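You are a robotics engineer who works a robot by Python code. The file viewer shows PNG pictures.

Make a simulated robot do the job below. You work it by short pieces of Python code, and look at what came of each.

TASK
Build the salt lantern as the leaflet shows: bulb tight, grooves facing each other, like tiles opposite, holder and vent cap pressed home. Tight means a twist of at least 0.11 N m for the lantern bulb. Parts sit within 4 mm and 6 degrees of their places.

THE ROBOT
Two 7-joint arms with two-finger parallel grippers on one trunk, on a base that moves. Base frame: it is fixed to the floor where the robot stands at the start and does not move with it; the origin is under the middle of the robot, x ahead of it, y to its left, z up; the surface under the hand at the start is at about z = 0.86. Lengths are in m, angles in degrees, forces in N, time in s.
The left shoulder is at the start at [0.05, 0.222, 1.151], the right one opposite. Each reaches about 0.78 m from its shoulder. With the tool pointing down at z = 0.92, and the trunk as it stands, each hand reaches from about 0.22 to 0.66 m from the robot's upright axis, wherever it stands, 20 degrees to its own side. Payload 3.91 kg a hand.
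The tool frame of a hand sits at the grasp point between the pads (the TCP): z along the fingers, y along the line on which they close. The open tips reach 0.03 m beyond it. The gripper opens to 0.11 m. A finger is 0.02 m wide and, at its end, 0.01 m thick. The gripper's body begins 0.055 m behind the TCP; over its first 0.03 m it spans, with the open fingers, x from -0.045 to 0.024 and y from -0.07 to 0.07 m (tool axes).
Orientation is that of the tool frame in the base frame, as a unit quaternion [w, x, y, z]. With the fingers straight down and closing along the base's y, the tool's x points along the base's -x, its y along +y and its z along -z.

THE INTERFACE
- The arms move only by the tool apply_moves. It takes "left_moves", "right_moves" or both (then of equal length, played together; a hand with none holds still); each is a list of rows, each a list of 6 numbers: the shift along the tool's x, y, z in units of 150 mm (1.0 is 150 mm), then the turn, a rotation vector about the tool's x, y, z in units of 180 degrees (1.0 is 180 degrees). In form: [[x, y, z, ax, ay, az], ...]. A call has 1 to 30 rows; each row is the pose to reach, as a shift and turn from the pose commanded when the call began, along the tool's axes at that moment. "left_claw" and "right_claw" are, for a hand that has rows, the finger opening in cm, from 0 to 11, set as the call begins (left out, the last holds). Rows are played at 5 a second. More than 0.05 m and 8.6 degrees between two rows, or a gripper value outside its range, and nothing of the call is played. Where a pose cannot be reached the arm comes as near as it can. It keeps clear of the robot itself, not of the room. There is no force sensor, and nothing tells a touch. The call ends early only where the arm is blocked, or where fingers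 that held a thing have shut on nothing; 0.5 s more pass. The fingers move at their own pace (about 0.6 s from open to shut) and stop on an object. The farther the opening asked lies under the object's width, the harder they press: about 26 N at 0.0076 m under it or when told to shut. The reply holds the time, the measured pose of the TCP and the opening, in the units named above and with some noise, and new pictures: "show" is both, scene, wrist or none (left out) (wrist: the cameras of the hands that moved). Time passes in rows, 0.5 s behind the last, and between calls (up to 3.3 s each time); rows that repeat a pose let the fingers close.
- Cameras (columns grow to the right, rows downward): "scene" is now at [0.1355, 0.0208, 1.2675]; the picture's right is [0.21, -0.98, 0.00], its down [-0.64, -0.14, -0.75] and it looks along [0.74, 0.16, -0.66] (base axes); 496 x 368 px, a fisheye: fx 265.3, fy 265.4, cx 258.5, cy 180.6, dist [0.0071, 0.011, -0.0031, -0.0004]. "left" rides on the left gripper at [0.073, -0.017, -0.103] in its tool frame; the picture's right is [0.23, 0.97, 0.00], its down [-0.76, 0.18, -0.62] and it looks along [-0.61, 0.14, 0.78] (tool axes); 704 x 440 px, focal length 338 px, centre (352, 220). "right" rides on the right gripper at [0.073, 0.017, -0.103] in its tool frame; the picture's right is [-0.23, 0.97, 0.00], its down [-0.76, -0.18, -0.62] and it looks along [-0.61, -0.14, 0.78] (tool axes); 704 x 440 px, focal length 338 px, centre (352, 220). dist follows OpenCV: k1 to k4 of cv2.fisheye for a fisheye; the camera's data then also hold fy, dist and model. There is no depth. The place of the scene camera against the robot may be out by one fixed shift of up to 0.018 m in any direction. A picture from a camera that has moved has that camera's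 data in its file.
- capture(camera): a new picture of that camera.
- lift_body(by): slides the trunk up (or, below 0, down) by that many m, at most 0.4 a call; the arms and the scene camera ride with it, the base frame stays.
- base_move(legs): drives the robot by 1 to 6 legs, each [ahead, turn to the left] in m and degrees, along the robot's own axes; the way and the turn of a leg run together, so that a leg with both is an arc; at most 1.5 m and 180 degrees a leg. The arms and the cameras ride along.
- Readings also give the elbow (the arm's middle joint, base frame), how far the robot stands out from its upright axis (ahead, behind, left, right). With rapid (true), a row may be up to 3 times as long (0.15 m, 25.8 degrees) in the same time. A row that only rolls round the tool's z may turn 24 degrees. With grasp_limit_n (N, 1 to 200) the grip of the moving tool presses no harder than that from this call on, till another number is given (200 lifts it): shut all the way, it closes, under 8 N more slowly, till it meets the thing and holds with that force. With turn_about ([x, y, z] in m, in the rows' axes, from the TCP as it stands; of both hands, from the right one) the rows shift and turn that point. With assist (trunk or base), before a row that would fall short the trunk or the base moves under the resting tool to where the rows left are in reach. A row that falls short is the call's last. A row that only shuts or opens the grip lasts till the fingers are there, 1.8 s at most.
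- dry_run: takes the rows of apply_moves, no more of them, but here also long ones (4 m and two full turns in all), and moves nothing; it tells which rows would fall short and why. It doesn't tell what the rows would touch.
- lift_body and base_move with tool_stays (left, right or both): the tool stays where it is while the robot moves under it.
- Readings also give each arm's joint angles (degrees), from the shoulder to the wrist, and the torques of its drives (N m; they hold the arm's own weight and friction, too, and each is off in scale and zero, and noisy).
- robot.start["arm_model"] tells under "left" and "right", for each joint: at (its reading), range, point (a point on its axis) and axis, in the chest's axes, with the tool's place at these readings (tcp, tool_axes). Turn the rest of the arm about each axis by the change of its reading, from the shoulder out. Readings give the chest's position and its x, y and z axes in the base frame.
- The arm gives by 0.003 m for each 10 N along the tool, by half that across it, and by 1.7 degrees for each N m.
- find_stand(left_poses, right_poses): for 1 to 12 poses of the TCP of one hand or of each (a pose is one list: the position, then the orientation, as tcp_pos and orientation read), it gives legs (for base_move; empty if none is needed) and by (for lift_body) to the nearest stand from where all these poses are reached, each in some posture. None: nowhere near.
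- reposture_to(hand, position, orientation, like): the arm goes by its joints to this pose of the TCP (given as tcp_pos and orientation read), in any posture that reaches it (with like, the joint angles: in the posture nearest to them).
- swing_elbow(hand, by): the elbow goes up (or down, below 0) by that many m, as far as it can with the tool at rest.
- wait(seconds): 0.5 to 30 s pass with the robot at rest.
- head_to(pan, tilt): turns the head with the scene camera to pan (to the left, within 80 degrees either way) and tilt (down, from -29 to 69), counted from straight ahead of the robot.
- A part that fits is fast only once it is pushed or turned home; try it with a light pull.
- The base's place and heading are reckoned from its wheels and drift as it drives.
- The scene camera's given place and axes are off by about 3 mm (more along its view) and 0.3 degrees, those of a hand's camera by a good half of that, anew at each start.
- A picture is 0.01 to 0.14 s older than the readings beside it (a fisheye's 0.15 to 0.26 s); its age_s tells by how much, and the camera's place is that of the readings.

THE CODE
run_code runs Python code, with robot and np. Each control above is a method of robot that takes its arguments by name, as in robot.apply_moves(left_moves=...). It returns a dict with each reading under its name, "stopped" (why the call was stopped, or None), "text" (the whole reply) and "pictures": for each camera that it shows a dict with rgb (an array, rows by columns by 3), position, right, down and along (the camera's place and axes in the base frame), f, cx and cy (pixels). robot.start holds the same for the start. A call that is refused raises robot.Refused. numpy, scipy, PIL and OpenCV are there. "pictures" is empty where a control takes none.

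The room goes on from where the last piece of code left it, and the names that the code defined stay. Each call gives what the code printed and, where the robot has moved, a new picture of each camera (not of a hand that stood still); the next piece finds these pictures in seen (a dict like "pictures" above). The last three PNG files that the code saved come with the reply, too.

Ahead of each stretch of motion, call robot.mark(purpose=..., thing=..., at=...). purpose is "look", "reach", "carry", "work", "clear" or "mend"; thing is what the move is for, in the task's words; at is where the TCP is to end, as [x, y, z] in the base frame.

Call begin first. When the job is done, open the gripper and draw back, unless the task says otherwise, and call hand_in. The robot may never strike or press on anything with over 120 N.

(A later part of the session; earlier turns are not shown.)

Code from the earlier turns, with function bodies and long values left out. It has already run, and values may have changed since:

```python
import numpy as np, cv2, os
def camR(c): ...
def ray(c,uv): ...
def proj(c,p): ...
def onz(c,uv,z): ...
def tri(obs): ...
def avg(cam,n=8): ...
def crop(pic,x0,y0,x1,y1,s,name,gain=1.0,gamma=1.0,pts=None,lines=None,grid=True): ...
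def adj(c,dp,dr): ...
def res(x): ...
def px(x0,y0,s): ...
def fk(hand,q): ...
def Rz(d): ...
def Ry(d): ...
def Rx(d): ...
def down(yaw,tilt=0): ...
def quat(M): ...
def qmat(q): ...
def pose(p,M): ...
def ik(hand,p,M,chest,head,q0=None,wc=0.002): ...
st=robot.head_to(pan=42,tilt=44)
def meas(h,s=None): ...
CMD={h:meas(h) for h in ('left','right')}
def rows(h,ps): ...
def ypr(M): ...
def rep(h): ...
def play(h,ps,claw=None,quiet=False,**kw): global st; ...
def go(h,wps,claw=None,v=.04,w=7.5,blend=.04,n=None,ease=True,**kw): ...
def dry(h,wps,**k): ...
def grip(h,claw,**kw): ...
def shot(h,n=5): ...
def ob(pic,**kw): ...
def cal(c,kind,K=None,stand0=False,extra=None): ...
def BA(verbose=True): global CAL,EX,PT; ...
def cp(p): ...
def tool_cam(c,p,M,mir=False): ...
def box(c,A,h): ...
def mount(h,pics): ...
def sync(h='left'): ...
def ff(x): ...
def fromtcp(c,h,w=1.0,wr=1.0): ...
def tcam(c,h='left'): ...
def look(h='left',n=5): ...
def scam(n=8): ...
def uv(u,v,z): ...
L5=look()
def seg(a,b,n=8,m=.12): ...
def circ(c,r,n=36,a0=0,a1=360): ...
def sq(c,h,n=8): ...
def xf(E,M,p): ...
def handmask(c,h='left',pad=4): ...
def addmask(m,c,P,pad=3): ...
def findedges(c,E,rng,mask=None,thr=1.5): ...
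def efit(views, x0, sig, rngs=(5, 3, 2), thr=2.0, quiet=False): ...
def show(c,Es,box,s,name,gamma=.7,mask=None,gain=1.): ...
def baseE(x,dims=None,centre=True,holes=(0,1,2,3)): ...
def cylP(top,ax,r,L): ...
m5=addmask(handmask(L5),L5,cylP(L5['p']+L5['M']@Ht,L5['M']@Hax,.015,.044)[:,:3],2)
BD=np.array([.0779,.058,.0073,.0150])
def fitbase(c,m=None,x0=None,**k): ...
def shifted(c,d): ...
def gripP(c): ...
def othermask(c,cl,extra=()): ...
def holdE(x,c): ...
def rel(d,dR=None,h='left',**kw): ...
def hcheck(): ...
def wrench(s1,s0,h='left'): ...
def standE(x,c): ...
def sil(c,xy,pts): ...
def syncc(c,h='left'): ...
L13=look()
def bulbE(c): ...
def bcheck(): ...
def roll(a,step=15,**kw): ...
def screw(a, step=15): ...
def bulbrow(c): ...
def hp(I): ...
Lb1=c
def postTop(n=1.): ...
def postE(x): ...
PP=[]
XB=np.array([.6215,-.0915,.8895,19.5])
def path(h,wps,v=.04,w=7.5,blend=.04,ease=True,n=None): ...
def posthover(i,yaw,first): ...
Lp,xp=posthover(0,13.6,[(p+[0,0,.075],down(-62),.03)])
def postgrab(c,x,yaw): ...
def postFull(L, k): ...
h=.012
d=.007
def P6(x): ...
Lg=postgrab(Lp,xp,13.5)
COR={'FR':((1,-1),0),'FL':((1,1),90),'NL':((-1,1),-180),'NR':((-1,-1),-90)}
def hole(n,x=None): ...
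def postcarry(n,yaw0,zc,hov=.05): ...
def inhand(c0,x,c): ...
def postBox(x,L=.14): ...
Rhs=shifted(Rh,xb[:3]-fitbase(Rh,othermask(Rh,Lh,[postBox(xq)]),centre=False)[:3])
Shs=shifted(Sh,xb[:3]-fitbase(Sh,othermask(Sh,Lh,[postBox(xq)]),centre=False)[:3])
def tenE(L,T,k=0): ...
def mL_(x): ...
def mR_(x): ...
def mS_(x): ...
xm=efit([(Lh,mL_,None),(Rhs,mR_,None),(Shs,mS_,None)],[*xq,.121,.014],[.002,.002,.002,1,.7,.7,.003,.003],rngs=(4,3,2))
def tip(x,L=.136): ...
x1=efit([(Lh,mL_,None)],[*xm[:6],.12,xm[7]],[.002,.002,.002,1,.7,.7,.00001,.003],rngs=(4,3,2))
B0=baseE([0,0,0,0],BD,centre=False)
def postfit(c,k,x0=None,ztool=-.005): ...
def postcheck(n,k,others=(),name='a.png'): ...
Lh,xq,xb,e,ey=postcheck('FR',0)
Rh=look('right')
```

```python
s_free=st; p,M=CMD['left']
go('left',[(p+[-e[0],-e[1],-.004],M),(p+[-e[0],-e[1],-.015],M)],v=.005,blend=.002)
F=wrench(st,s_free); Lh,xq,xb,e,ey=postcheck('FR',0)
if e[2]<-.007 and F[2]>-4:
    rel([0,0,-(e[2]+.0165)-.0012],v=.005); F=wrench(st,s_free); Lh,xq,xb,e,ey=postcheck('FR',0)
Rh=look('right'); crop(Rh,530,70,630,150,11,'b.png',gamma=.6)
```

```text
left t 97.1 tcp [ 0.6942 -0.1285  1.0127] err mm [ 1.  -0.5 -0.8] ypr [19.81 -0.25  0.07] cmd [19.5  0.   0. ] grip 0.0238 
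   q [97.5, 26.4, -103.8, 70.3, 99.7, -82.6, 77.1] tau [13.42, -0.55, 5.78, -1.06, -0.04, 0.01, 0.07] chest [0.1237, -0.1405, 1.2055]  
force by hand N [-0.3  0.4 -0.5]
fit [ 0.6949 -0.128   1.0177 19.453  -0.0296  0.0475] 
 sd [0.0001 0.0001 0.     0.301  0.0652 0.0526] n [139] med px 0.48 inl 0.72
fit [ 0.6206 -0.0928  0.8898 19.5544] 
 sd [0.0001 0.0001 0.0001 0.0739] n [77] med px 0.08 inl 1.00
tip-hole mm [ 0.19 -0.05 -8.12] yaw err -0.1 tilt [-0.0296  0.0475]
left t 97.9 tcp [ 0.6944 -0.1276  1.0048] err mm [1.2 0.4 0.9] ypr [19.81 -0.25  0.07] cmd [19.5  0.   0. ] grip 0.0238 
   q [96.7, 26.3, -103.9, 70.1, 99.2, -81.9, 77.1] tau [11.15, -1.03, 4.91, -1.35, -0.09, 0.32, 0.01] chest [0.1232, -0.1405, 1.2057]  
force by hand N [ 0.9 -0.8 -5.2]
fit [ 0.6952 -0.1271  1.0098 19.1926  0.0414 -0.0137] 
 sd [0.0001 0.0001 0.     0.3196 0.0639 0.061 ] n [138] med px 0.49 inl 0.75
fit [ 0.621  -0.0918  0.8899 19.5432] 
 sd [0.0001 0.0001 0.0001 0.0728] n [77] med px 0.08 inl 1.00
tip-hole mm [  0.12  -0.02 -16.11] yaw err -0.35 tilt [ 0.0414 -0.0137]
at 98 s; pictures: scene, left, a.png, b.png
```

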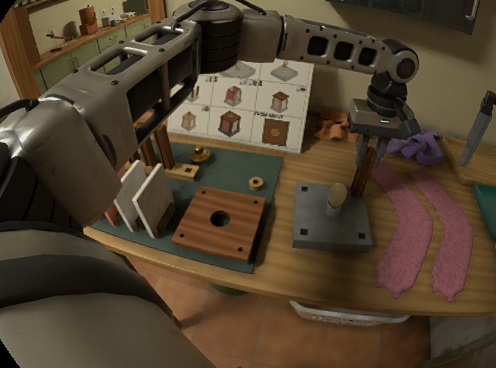

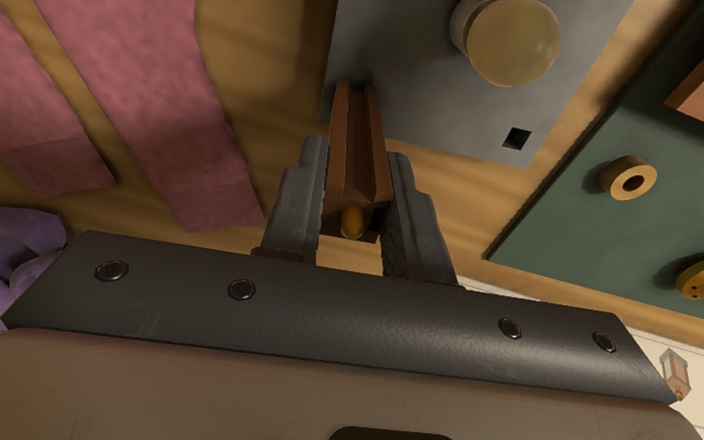

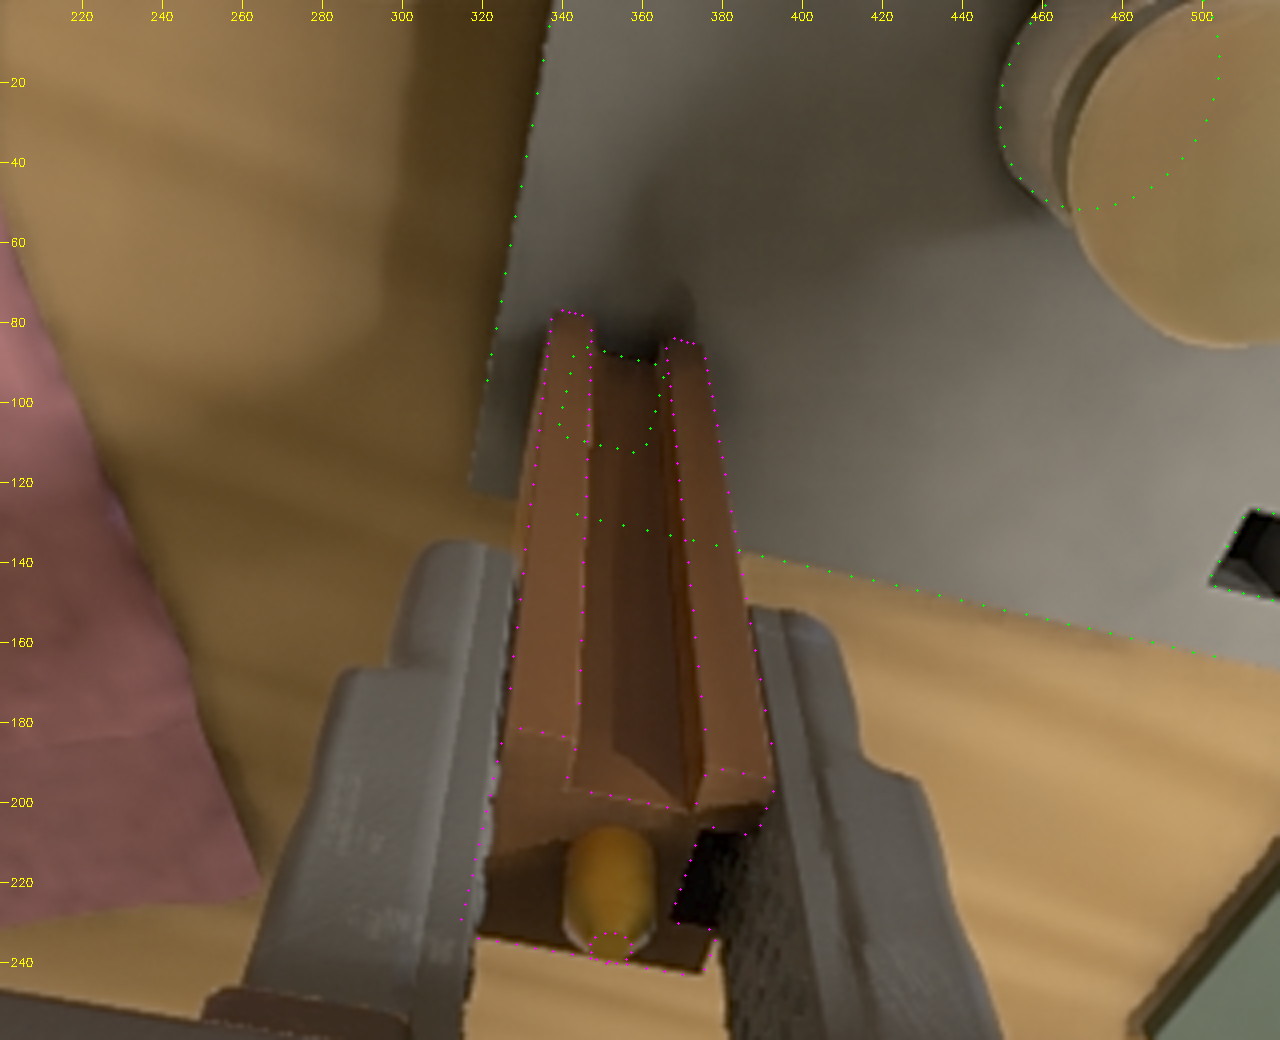

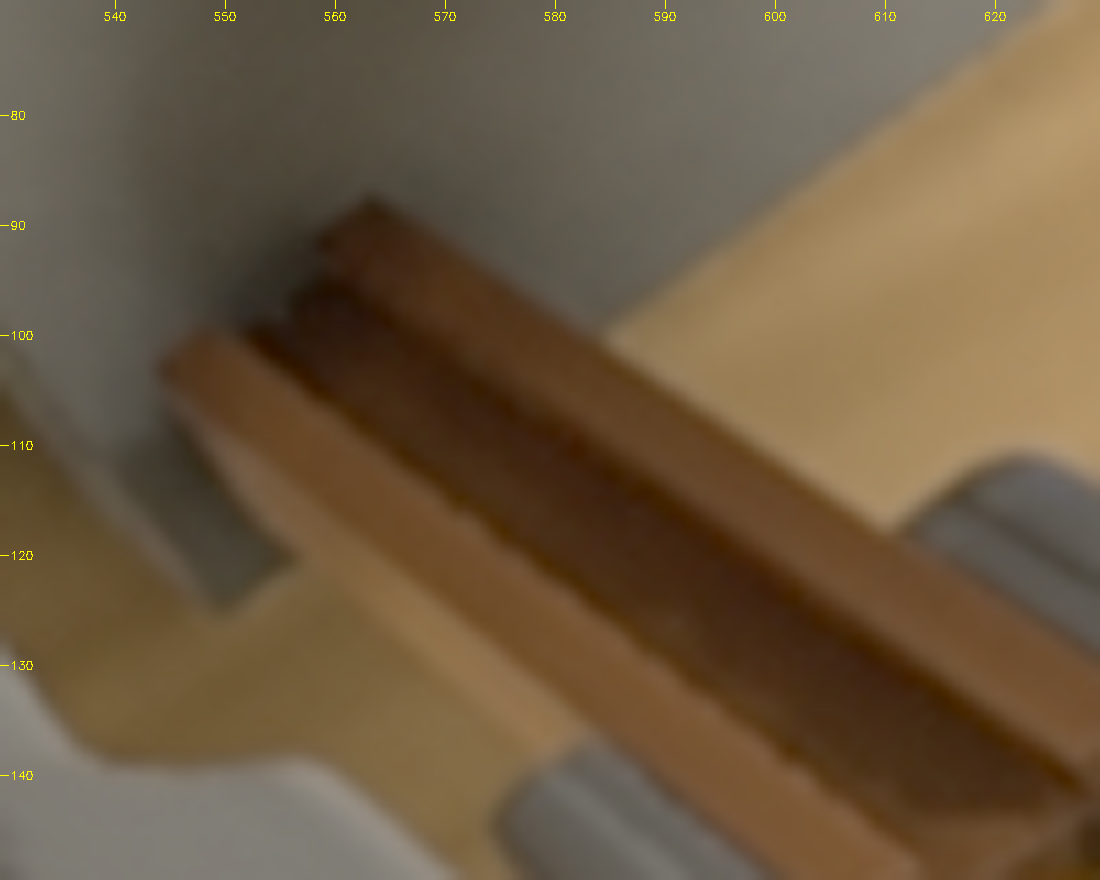

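```python
def release(thing,claw=4.5,up=.06):
    robot.mark(purpose='clear',thing=thing,at=(CMD['left'][0]+[0,0,up]).tolist())
    grip('left',claw); c=look(); syncc(c); return c
Lr=release('post'); postfit(Lr,0); p=CMD['left'][0]
Lp,xp=posthover(1,-76.4,[(p+[0,0,.045],None,.025),(p+[0,0,.085],None,.035)])
```

```text
left t 98.5 tcp [ 0.6933 -0.1272  1.0024] err mm [ 0.1  0.8 -1.5] ypr [19.81 -0.25  0.07] cmd [19.5  0.   0. ] grip 0.0449 
   q [96.5, 26.3, -103.9, 70.2, 99.1, -81.7, 77.2] tau [13.74, 0.03, 5.83, -0.97, 0.02, 0.14, 0.04] chest [0.1236, -0.1405, 1.2055]  
fit [ 0.6929 -0.1264  1.0074 20.0156  0.1878 -0.8014] 
 sd [0.0001 0.     0.     0.2344 0.0645 0.0634] n [123] med px 0.46 inl 0.67
21 rows; every row is in reach
left t 102.7 tcp [0.5816 0.3106 1.0611] err mm [ 1.3 -0.4  0.2] ypr [-76.44  -0.05  -0.25] cmd [-76.4   0.    0. ] grip 0.0449 
   q [105.8, 95.0, -95.6, 92.1, 89.1, -100.1, -64.4] tau [3.73, -3.0, 6.15, 0.04, -0.01, 0.13, 0.06] chest [0.1236, -0.1405, 1.2059]  
fit [ 0.5794  0.3133  1.0098 13.8759] 
 sd [0.0002 0.0003 0.0007 0.3405] n [65] med px 0.37 inl 0.72
at 103 s; pictures: scene, left, a.png
```

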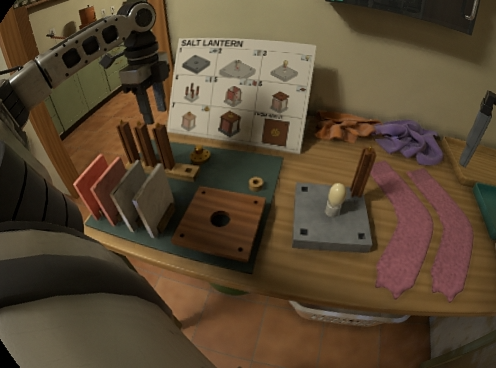

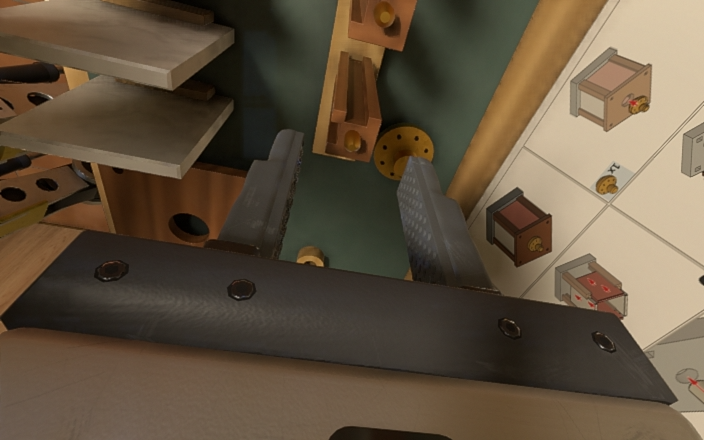

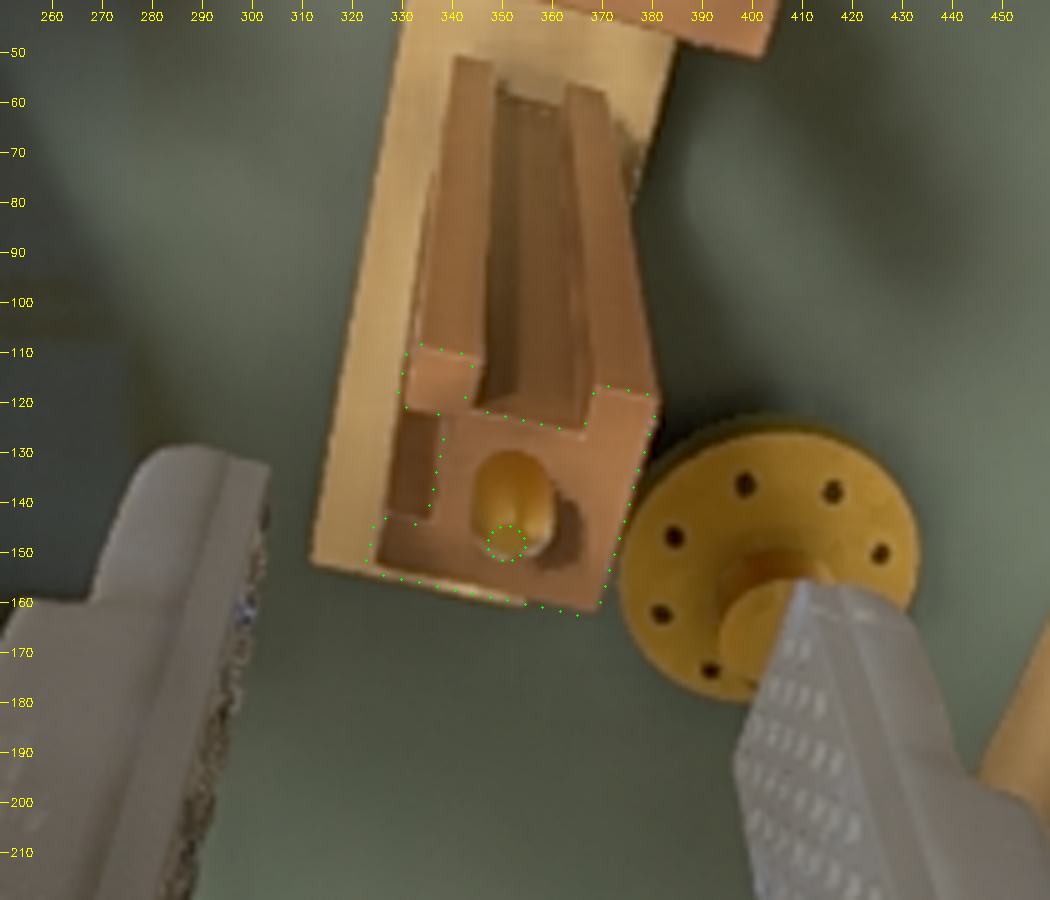

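```python
def rackfit(c,i,k):
    return efit([(c,lambda x:xf(postFull(.1195,k),Rz(x[3]),x[:3]),handmask(c))],PP[i],[.002,.002,.00001,1],rngs=(6,3,2))
xp=rackfit(Lp,1,3)
Lg=postgrab(Lp,xp,-76.5); print(rackfit(Lg,2,3)); postfit(Lg,3)
postcarry('FL',-76.5,.96,.033)
Lh,xq,xb,e,ey=postcheck('FL',3,['FR'])
crop(Lp,470,0,704,440,2.6,'b.png',grid=False)
```

```text
fit [ 0.5804  0.3119  1.0059 13.4472] 
 sd [0.     0.     0.     0.2417] n [144] med px 0.31 inl 0.83
left t 103.9 tcp [0.5799 0.3111 1.0011] err mm [-0.5 -0.8  0.2] ypr [-76.35   0.12   0.34] cmd [-76.5   0.    0. ] grip 0.0386 
   q [99.4, 96.2, -100.9, 93.1, 88.7, -88.2, -64.5] tau [3.66, -2.44, 6.41, -0.47, 0.02, 0.13, 0.02] chest [0.1237, -0.1405, 1.2059]  
left t 104.5 tcp [0.5799 0.3111 1.0011] err mm [-0.5 -0.8  0.2] ypr [-76.35   0.12   0.34] cmd [-76.5   0.    0. ] grip 0.0235 
   q [99.4, 96.2, -100.9, 93.1, 88.7, -88.2, -64.5] tau [3.99, -2.51, 6.49, -0.31, -0.01, 0.06, 0.02] chest [0.1236, -0.1405, 1.2059]  
fit [ 0.5673  0.3642  1.0061 13.3542] 
 sd [0.    0.    0.    0.211] n [59] med px 0.39 inl 0.93
[ 0.5673  0.3642  1.0061 13.3542]
fit [   0.5798    0.3109    1.0061 -346.2894    0.0901   -0.1378] 
 sd [0.     0.     0.     0.2399 0.069  0.0575] n [139] med px 0.35 inl 0.81
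20 rows; every row is in reach
left t 109.1 tcp [ 0.6575 -0.0178  1.036 ] err mm [ 0.7 -0.3 -1.5] ypr [19.58  0.    0.  ] cmd [19.5  0.   0. ] grip 0.0237 
   q [98.4, 49.3, -97.9, 91.9, 95.4, -88.3, 76.6] tau [11.34, -1.22, 6.48, -1.11, 0.09, 0.16, -0.03] chest [0.1237, -0.1406, 1.2061]  
fit [   0.6577   -0.0176    1.041  -250.4731   -0.3312   -0.1845] 
 sd [0.     0.0001 0.     0.2652 0.0619 0.0477] n [147] med px 0.47 inl 0.67
fit [ 0.6216 -0.0915  0.8888 19.4403] 
 sd [0.0001 0.0001 0.0004 0.1324] n [36] med px 0.06 inl 1.00
tip-hole mm [ 1.12 -0.91 16.23] yaw err 0.09 tilt [-0.3312 -0.1845]
at 109 s; pictures: scene, left, a.png, b.png
```

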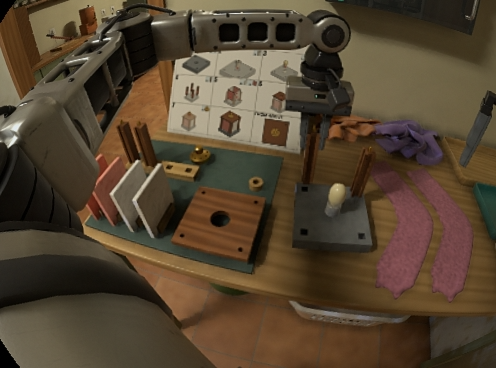

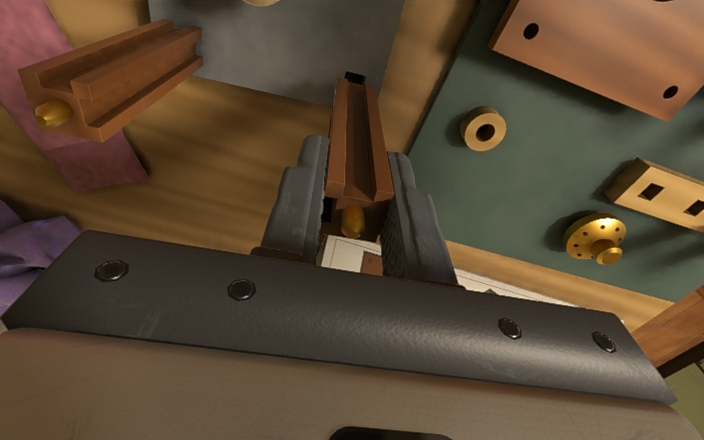

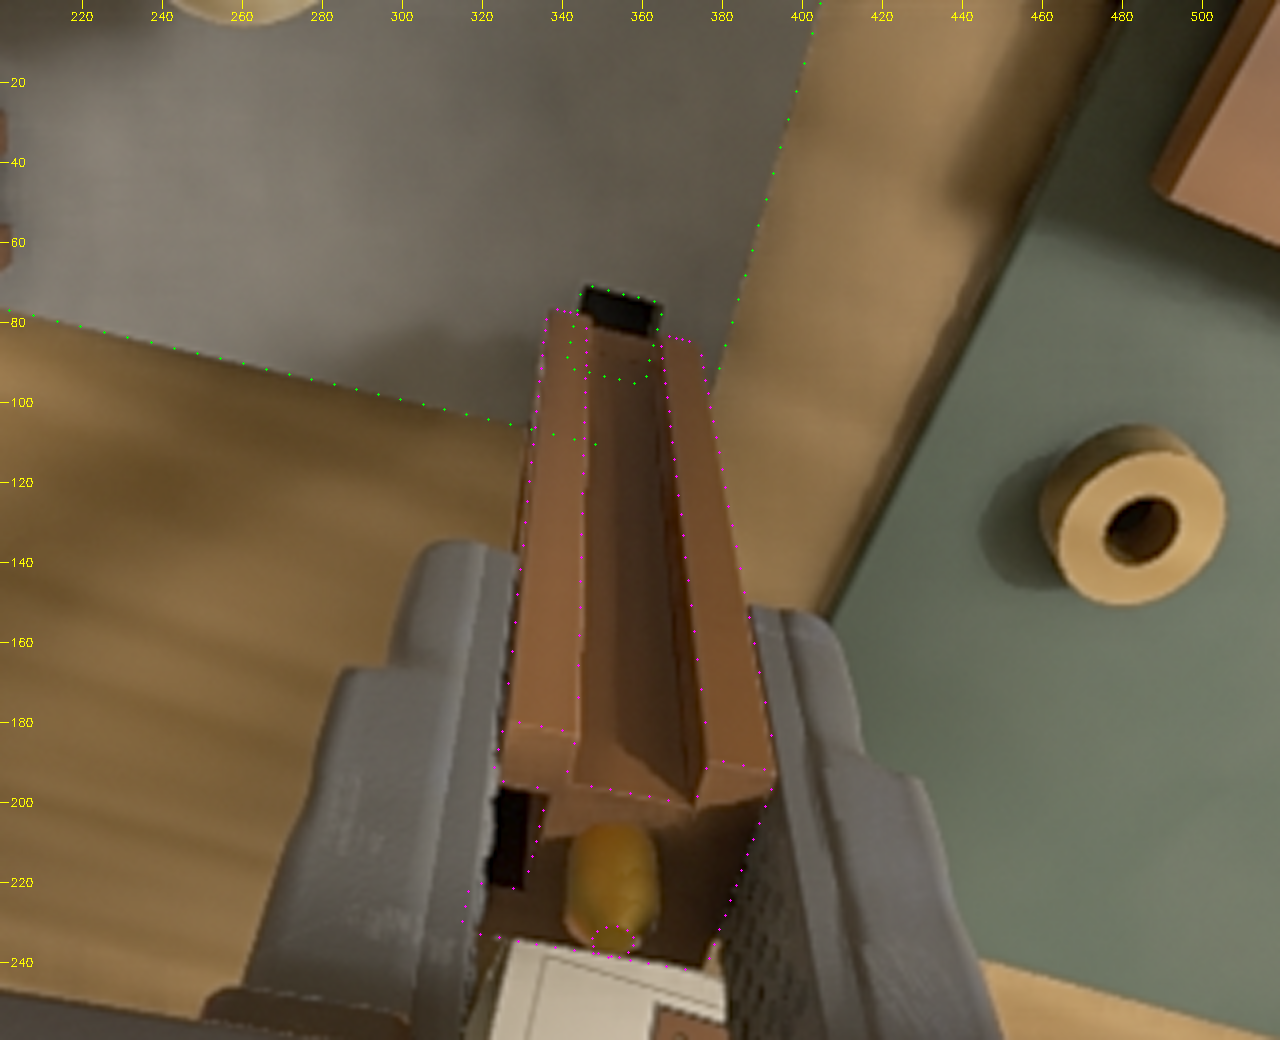

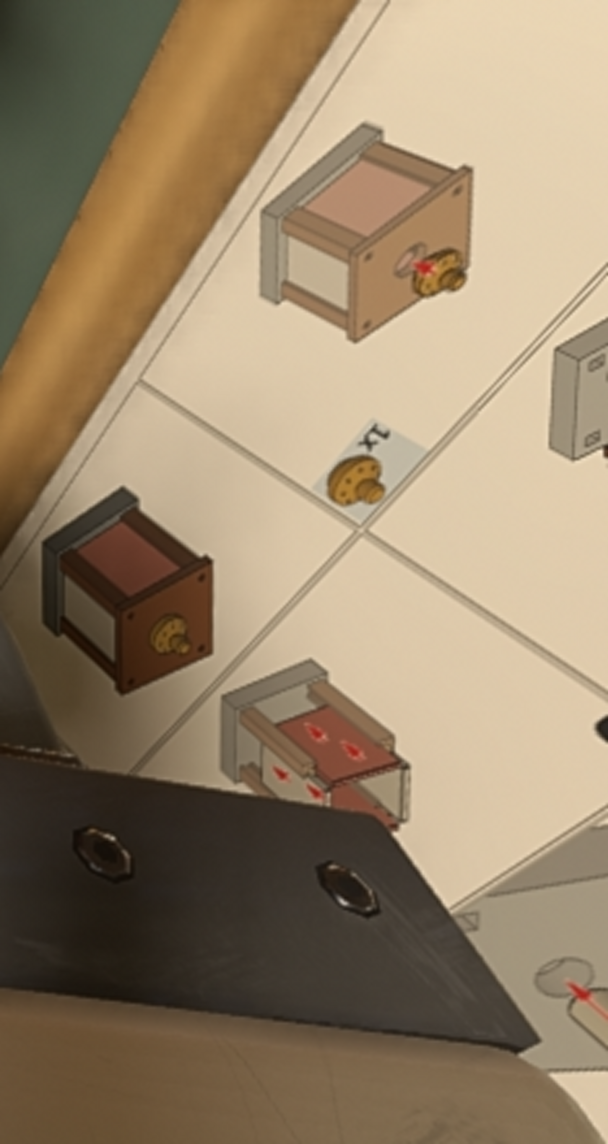

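```python
def postinsert(n,k,others,e):
    s0=st; p,M=CMD['left']
    go('left',[(p+[-e[0],-e[1],-(e[2]-.004)],M,.008),(p+[-e[0],-e[1],-(e[2]+.005)],M,.004)],blend=.002)
    F=wrench(st,s0); c,x,xb,e,ey=postcheck(n,k,others)
    if e[2]<-.003 and F[2]>-4 and np.hypot(*e[:2])<.0008:
        rel([0,0,-(e[2]+.0161)-.0012],v=.006); F=wrench(st,s0); c,x,xb,e,ey=postcheck(n,k,others)
    return c,x,xb,e,ey
Lh,xq,xb,e,ey=postinsert('FL',3,['FR'],e)
```

```text
left t 110.7 tcp [ 0.656  -0.0188  1.0155] err mm [ 0.3 -2.2 -0.8] ypr [19.45  0.    0.  ] cmd [19.5  0.   0. ] grip 0.0237 
   q [96.1, 49.5, -98.5, 92.5, 93.7, -86.1, 77.0] tau [11.75, -0.24, 5.94, -0.86, -0.35, -0.24, 0.04] chest [0.1236, -0.1406, 1.2061]  
force by hand N [0.6 2.8 0.3]
fit [   0.6563   -0.0186    1.0205 -250.4998   -0.1578   -0.1805] 
 sd [0.     0.0001 0.     0.251  0.0582 0.0467] n [148] med px 0.52 inl 0.69
fit [ 0.6211 -0.0929  0.8887 19.3644] 
 sd [0.0001 0.0001 0.0002 0.1271] n [39] med px 0.09 inl 1.00
tip-hole mm [ 0.14 -0.05 -4.19] yaw err 0.14 tilt [-0.1578 -0.1805]
left t 111.7 tcp [ 0.6564 -0.0181  1.0049] err mm [ 0.7 -1.5  1.7] ypr [19.45 -0.32 -0.17] cmd [19.5  0.   0. ] grip 0.0237 
   q [94.8, 49.7, -98.7, 92.7, 92.7, -84.6, 77.0] tau [8.74, -0.46, 4.72, -0.85, -0.11, -0.26, 0.0] chest [0.1232, -0.1407, 1.2062]  
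force by hand N [-0.4  2.3 -4.9]
fit [   0.6566   -0.018     1.0099 -250.5365   -0.2703   -0.3773] 
 sd [0.     0.     0.     0.2366 0.0595 0.0474] n [147] med px 0.44 inl 0.68
fit [ 0.622  -0.0927  0.8895 19.4713] 
 sd [0.0001 0.0001 0.0003 0.1177] n [39] med px 0.08 inl 1.00
tip-hole mm [  0.16   0.04 -15.58] yaw err -0.01 tilt [-0.2703 -0.3773]
at 112 s; pictures: scene, left, a.png
```

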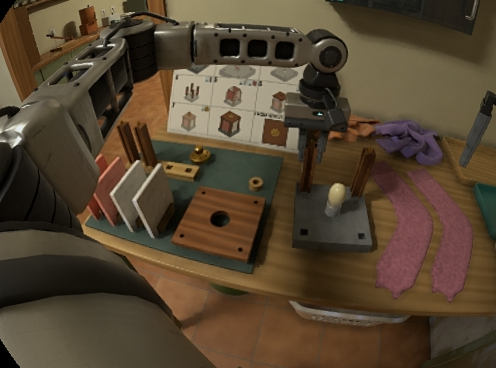

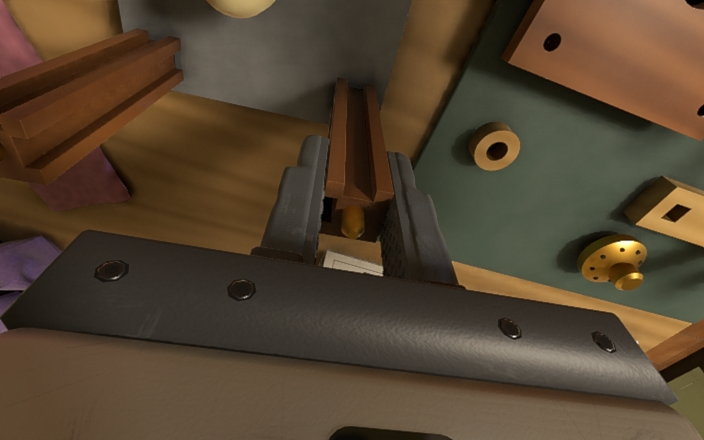

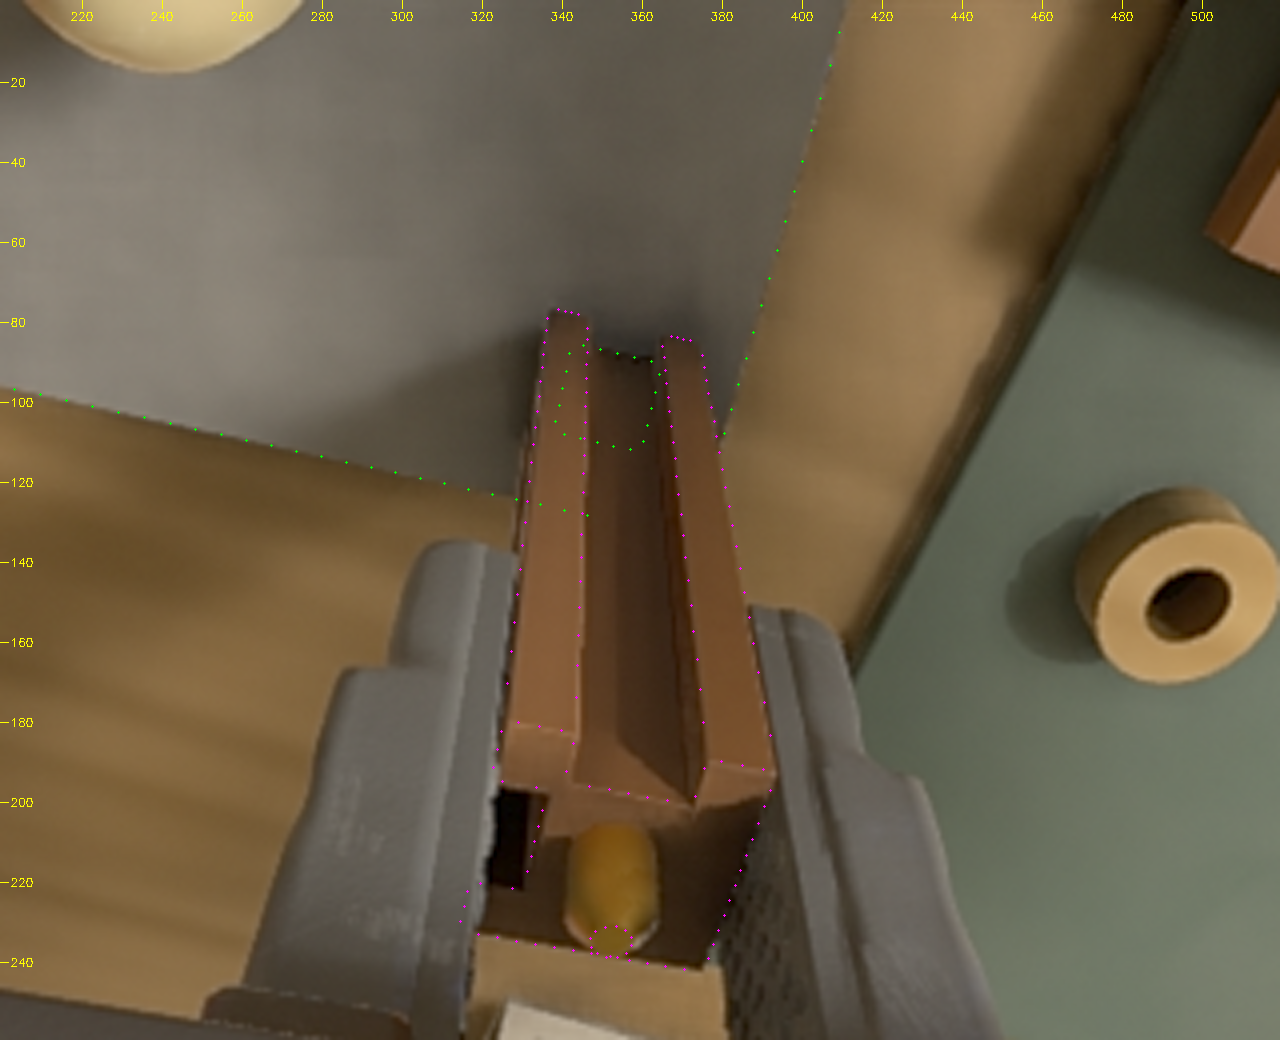

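```python
Lr=release('post'); p=CMD['left'][0]
Lp,xp=posthover(2,13.6,[(p+[0,0,.045],None,.025),(p+[0,0,.085],None,.035)])
xp=rackfit(Lp,2,0)
assert np.linalg.norm(xp[:3]-PP[2][:3])<.003
Lg=postgrab(Lp,xp,13.5); postfit(Lg,0)
assert .0225<st['left_grip_width']<.0245
postcarry('NR',13.5,.99,.033)
Lh,xq,xb,e,ey=postcheck('NR',0,['FR','FL'])
```

```text
left t 112.3 tcp [ 0.6549 -0.0171  1.0015] err mm [-0.8 -0.5 -1.7] ypr [19.56 -0.04  0.23] cmd [19.5  0.   0. ] grip 0.0446 
   q [94.6, 49.5, -98.9, 92.6, 92.6, -84.6, 77.0] tau [11.77, -0.54, 6.73, -0.99, 0.08, -0.01, -0.04] chest [0.1235, -0.1405, 1.2061]  
17 rows; every row is in reach
left t 116.0 tcp [0.5674 0.3647 1.0619] err mm [-0.1  0.2  0.8] ypr [13.67 -0.1  -0.13] cmd [13.6  0.   0. ] grip 0.0446 
   q [107.9, 98.2, -95.8, 85.1, 86.5, -101.5, 15.2] tau [3.02, -3.62, 6.21, 0.21, 0.0, 0.08, 0.04] chest [0.1236, -0.1405, 1.2056]  
fit [ 0.567   0.3638  1.0042 13.6186] 
 sd [0.0002 0.0001 0.0005 0.2936] n [65] med px 0.18 inl 0.97
fit [ 0.5664  0.3633  1.0061 13.8886] 
 sd [0.     0.0001 0.     0.2842] n [153] med px 0.41 inl 0.80
left t 117.3 tcp [0.5666 0.3633 1.0017] err mm [0.2 0.  0.6] ypr [13.21  0.    0.  ] cmd [13.5  0.   0. ] grip 0.0388 
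   q [102.0, 99.3, -102.3, 86.3, 88.1, -89.4, 15.3] tau [3.07, -2.28, 6.37, -0.06, 0.02, 0.11, -0.02] chest [0.1236, -0.1405, 1.2056]  
left t 117.9 tcp [0.5674 0.3636 1.0017] err mm [1.  0.3 0.6] ypr [13.21 -0.01  0.11] cmd [13.5  0.   0. ] grip 0.0236 
   q [102.0, 99.3, -102.3, 86.4, 88.1, -89.4, 15.4] tau [3.03, -3.36, 6.38, 0.06, 0.03, 0.04, 0.04] chest [0.1236, -0.1405, 1.2056]  
fit [ 0.5675  0.3635  1.0067 12.951   0.3313  0.0096] 
 sd [0.     0.     0.     0.2384 0.0539 0.0443] n [142] med px 0.32 inl 0.82
22 rows; every row is in reach
left t 122.6 tcp [ 0.585  -0.1656  1.0371] err mm [-1.2 -0.1 -0.4] ypr [-70.62   0.16   0.03] cmd [-70.5   0.    0. ] grip 0.0236 
   q [97.3, 29.1, -95.4, 95.3, 96.2, -87.7, 10.1] tau [11.67, -0.02, 6.47, -0.79, -0.06, 0.11, 0.01] chest [0.1237, -0.1405, 1.2058]  
fit [  0.585   -0.1659   1.0421 -70.4782   0.4019  -0.0368] 
 sd [0.     0.0001 0.     0.2475 0.0499 0.0521] n [144] med px 0.36 inl 0.74
fit [ 0.6201 -0.0906  0.8895 19.5754] 
 sd [0.0001 0.0001 0.0002 0.1364] n [48] med px 0.08 inl 1.00
tip-hole mm [ 0.16 -0.23 16.62] yaw err -0.05 tilt [ 0.4019 -0.0368]
at 123 s; pictures: scene, left, a.png
```

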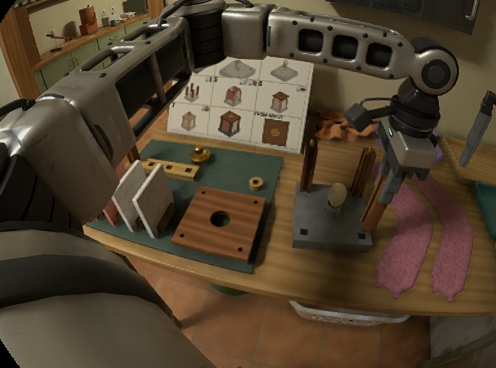

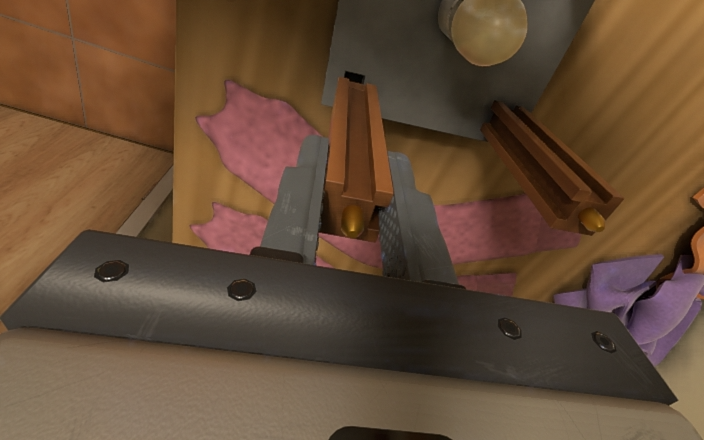

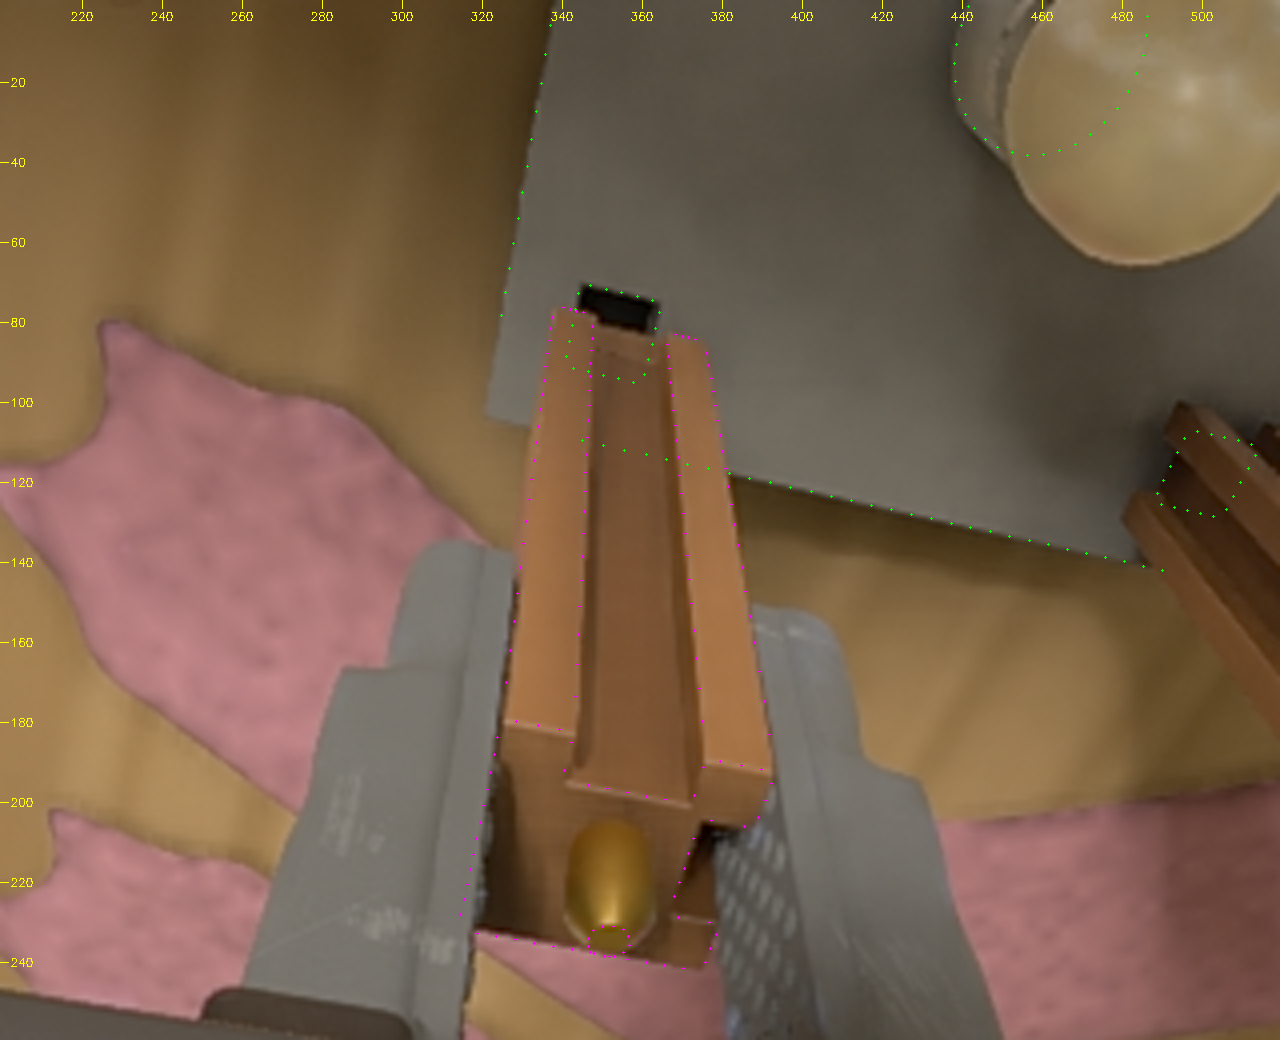

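```python
Lh,xq,xb,e,ey=postinsert('NR',0,['FR','FL'],e)
```

```text
left t 124.0 tcp [ 0.5855 -0.1654  1.0143] err mm [-0.5 -0.1 -1.6] ypr [-70.62   0.09  -0.07] cmd [-70.5   0.    0. ] grip 0.0236 
   q [95.0, 29.2, -96.4, 95.6, 94.0, -85.7, 10.3] tau [11.84, -0.53, 6.36, -0.95, -0.07, -0.03, 0.01] chest [0.1237, -0.1406, 1.2057]  
force by hand N [-0.1  0.6  0.3]
fit [  0.5855  -0.1656   1.0193 -70.6652   0.2305  -0.0171] 
 sd [0.0001 0.0001 0.     0.2444 0.0505 0.0525] n [143] med px 0.43 inl 0.75
fit [ 0.6208 -0.0913  0.8889 19.5507] 
 sd [0.0001 0.0001 0.0002 0.1225] n [49] med px 0.07 inl 1.00
tip-hole mm [-0.03  0.24 -5.65] yaw err -0.22 tilt [ 0.2305 -0.0171]
left t 124.9 tcp [ 0.5862 -0.1643  1.0039] err mm [ 0.2  1.  -0.3] ypr [-70.62   0.07   0.09] cmd [-70.5   0.    0. ] grip 0.0236 
   q [94.5, 29.0, -97.8, 95.5, 93.5, -84.2, 10.3] tau [10.69, -0.42, 5.66, -0.7, -0.05, 0.14, 0.04] chest [0.1234, -0.1404, 1.2062]  
force by hand N [-0.1 -0.2 -2.6]
fit [  0.5863  -0.1645   1.0089 -70.653    0.1547  -0.0343] 
 sd [0.0001 0.0001 0.     0.244  0.0508 0.0534] n [144] med px 0.43 inl 0.78
fit [ 0.6216 -0.0902  0.8888 19.6063] 
 sd [0.0001 0.0001 0.0002 0.1189] n [49] med px 0.05 inl 1.00
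tip-hole mm [ -0.04   0.18 -15.9 ] yaw err -0.26 tilt [ 0.1547 -0.0343]
at 125 s; pictures: scene, left, a.png
```

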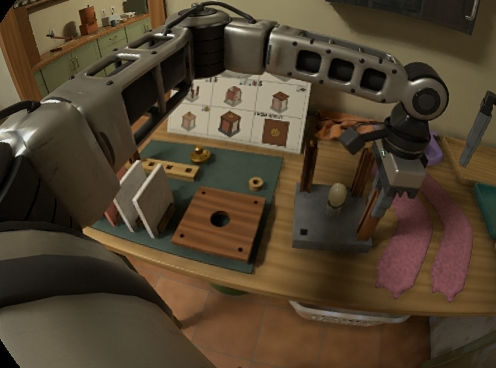

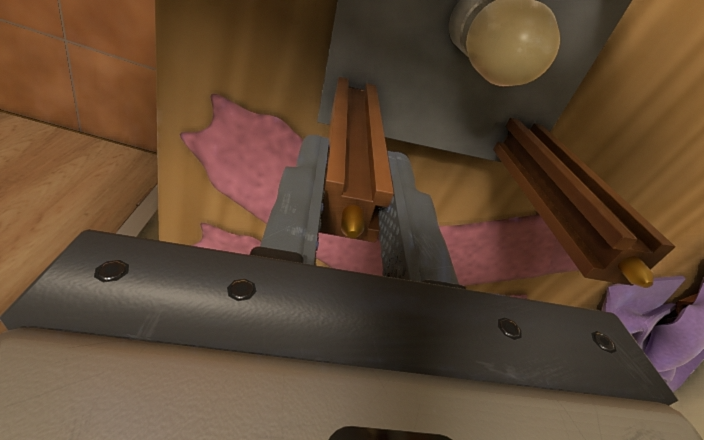

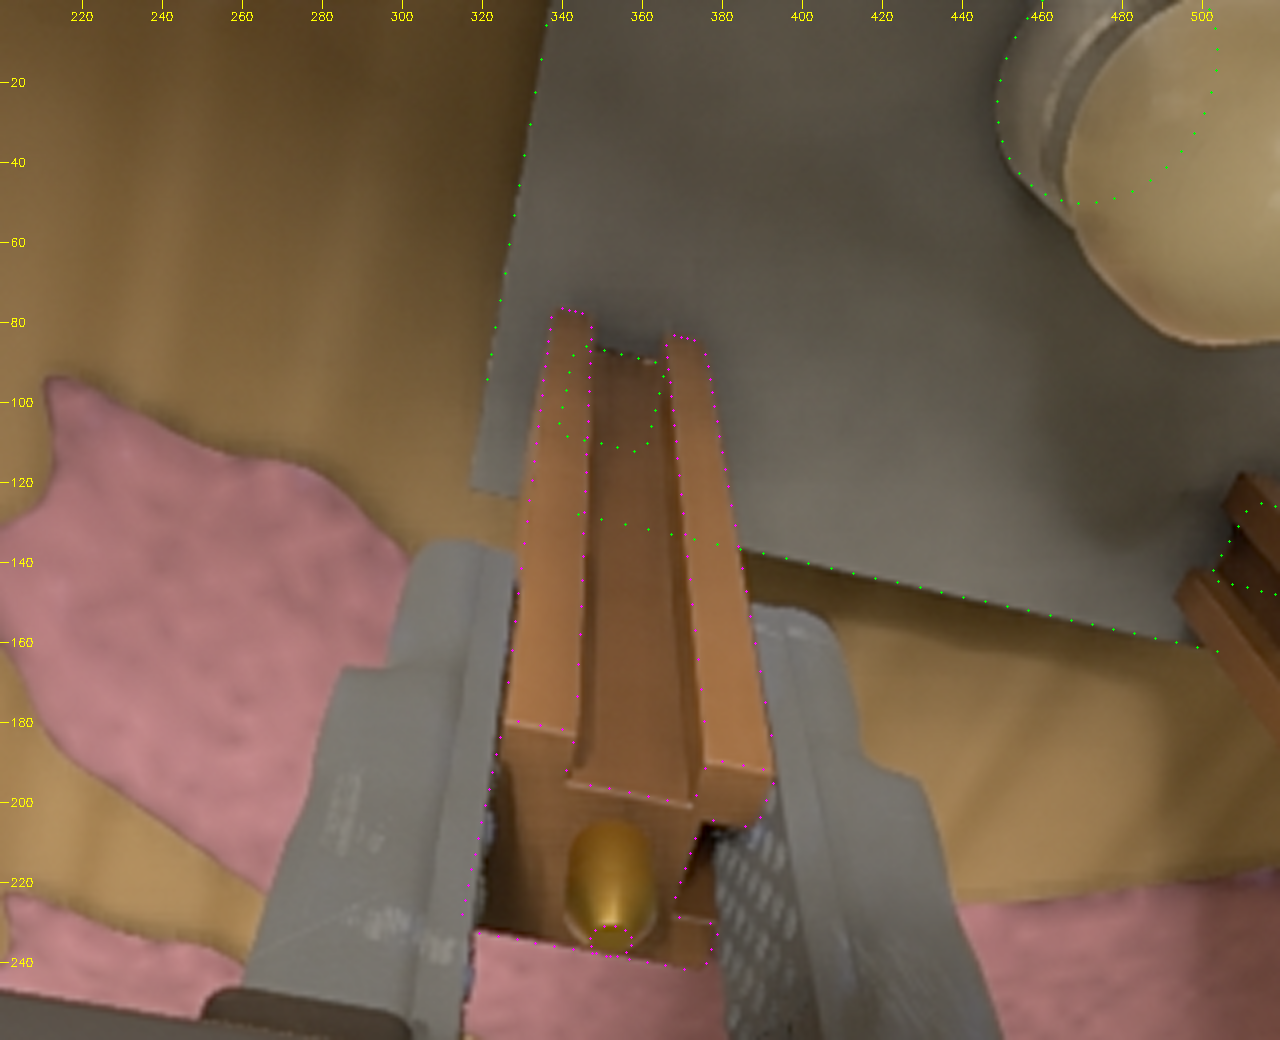

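```python
Lr=release('post'); p=CMD['left'][0]
Lp,xp=posthover(3,13.6,[(p+[0,0,.045],None,.025),(p+[0,0,.085],None,.035)])
xp=rackfit(Lp,3,0)
assert np.linalg.norm(xp[:3]-PP[3][:3])<.003
Lg=postgrab(Lp,xp,13.5); postfit(Lg,0)
assert .0225<st['left_grip_width']<.0245
postcarry('NL',13.5,.96,.033)
Lh,xq,xb,e,ey=postcheck('NL',0,['FR','FL','NR'])
```

```text
left t 125.5 tcp [ 0.5859 -0.1648  1.0027] err mm [-0.1  0.5 -1.5] ypr [-70.62   0.16   0.03] cmd [-70.5   0.    0. ] grip 0.0447 
   q [94.3, 29.0, -97.9, 95.7, 93.3, -84.0, 10.6] tau [11.64, -0.45, 6.5, -0.52, -0.02, 0.06, 0.02] chest [0.1236, -0.1405, 1.206]  
21 rows; every row is in reach
left t 130.0 tcp [0.5541 0.4178 1.0619] err mm [-0.5 -0.4  1.3] ypr [13.67  0.03 -0.23] cmd [13.6  0.   0. ] grip 0.0447 
   q [106.8, 99.4, -93.8, 75.9, 84.4, -101.7, 4.5] tau [2.35, -3.45, 5.68, -0.01, -0.01, 0.14, -0.03] chest [0.1237, -0.1405, 1.2058]  
fit [ 0.5548  0.4178  1.0048 13.5412] 
 sd [0.0002 0.0001 0.0005 0.2837] n [62] med px 0.23 inl 0.97
fit [ 0.5545  0.4175  1.0056 13.7623] 
 sd [0.     0.     0.     0.2292] n [144] med px 0.25 inl 0.88
left t 131.4 tcp [0.5539 0.4186 0.9997] err mm [-0.6  1.1 -0.9] ypr [13.67  0.03 -0.23] cmd [13.5  0.   0. ] grip 0.0386 
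   q [101.4, 100.4, -101.5, 76.6, 88.2, -89.2, 4.9] tau [2.36, -2.88, 5.88, -0.52, 0.1, 0.15, -0.04] chest [0.1236, -0.1405, 1.2058]  
left t 132.4 tcp [0.5541 0.4184 0.9996] err mm [-0.4  0.9 -1. ] ypr [13.55  0.09  0.24] cmd [13.5  0.   0. ] grip 0.0236 
   q [101.3, 100.3, -101.5, 76.8, 87.8, -89.3, 5.2] tau [2.71, -2.96, 6.11, -0.3, 0.01, 0.06, 0.01] chest [0.1236, -0.1405, 1.2058]  
fit [ 0.5549  0.4192  1.0046 13.3423 -0.2572  0.3379] 
 sd [0.0001 0.     0.     0.2209 0.0505 0.0481] n [140] med px 0.27 inl 0.88
29 rows; every row is in reach
left t 138.7 tcp [ 0.5478 -0.0556  1.0346] err mm [ 0.3  0.6 -2.9] ypr [-160.55    0.04   -0.23] cmd [-160.5    0.     0. ] grip 0.0236 
   q [99.1, 51.7, -96.7, 116.9, 95.3, -87.9, -80.9] tau [9.34, -0.6, 6.24, -0.93, -0.05, 0.08, 0.03] chest [0.1236, -0.1416, 1.204]  
fit [   0.5471   -0.0564    1.0396 -160.5318    0.5404   -0.0476] 
 sd [0.     0.     0.     0.1872 0.0479 0.0431] n [147] med px 0.23 inl 0.95
fit [ 0.6224 -0.0914  0.8896 19.6065] 
 sd [0.0001 0.0002 0.0002 0.1406] n [47] med px 0.07 inl 1.00
tip-hole mm [-1.01  1.11 13.98] yaw err -0.14 tilt [ 0.5404 -0.0476]
at 139 s; pictures: scene, left, a.png
```

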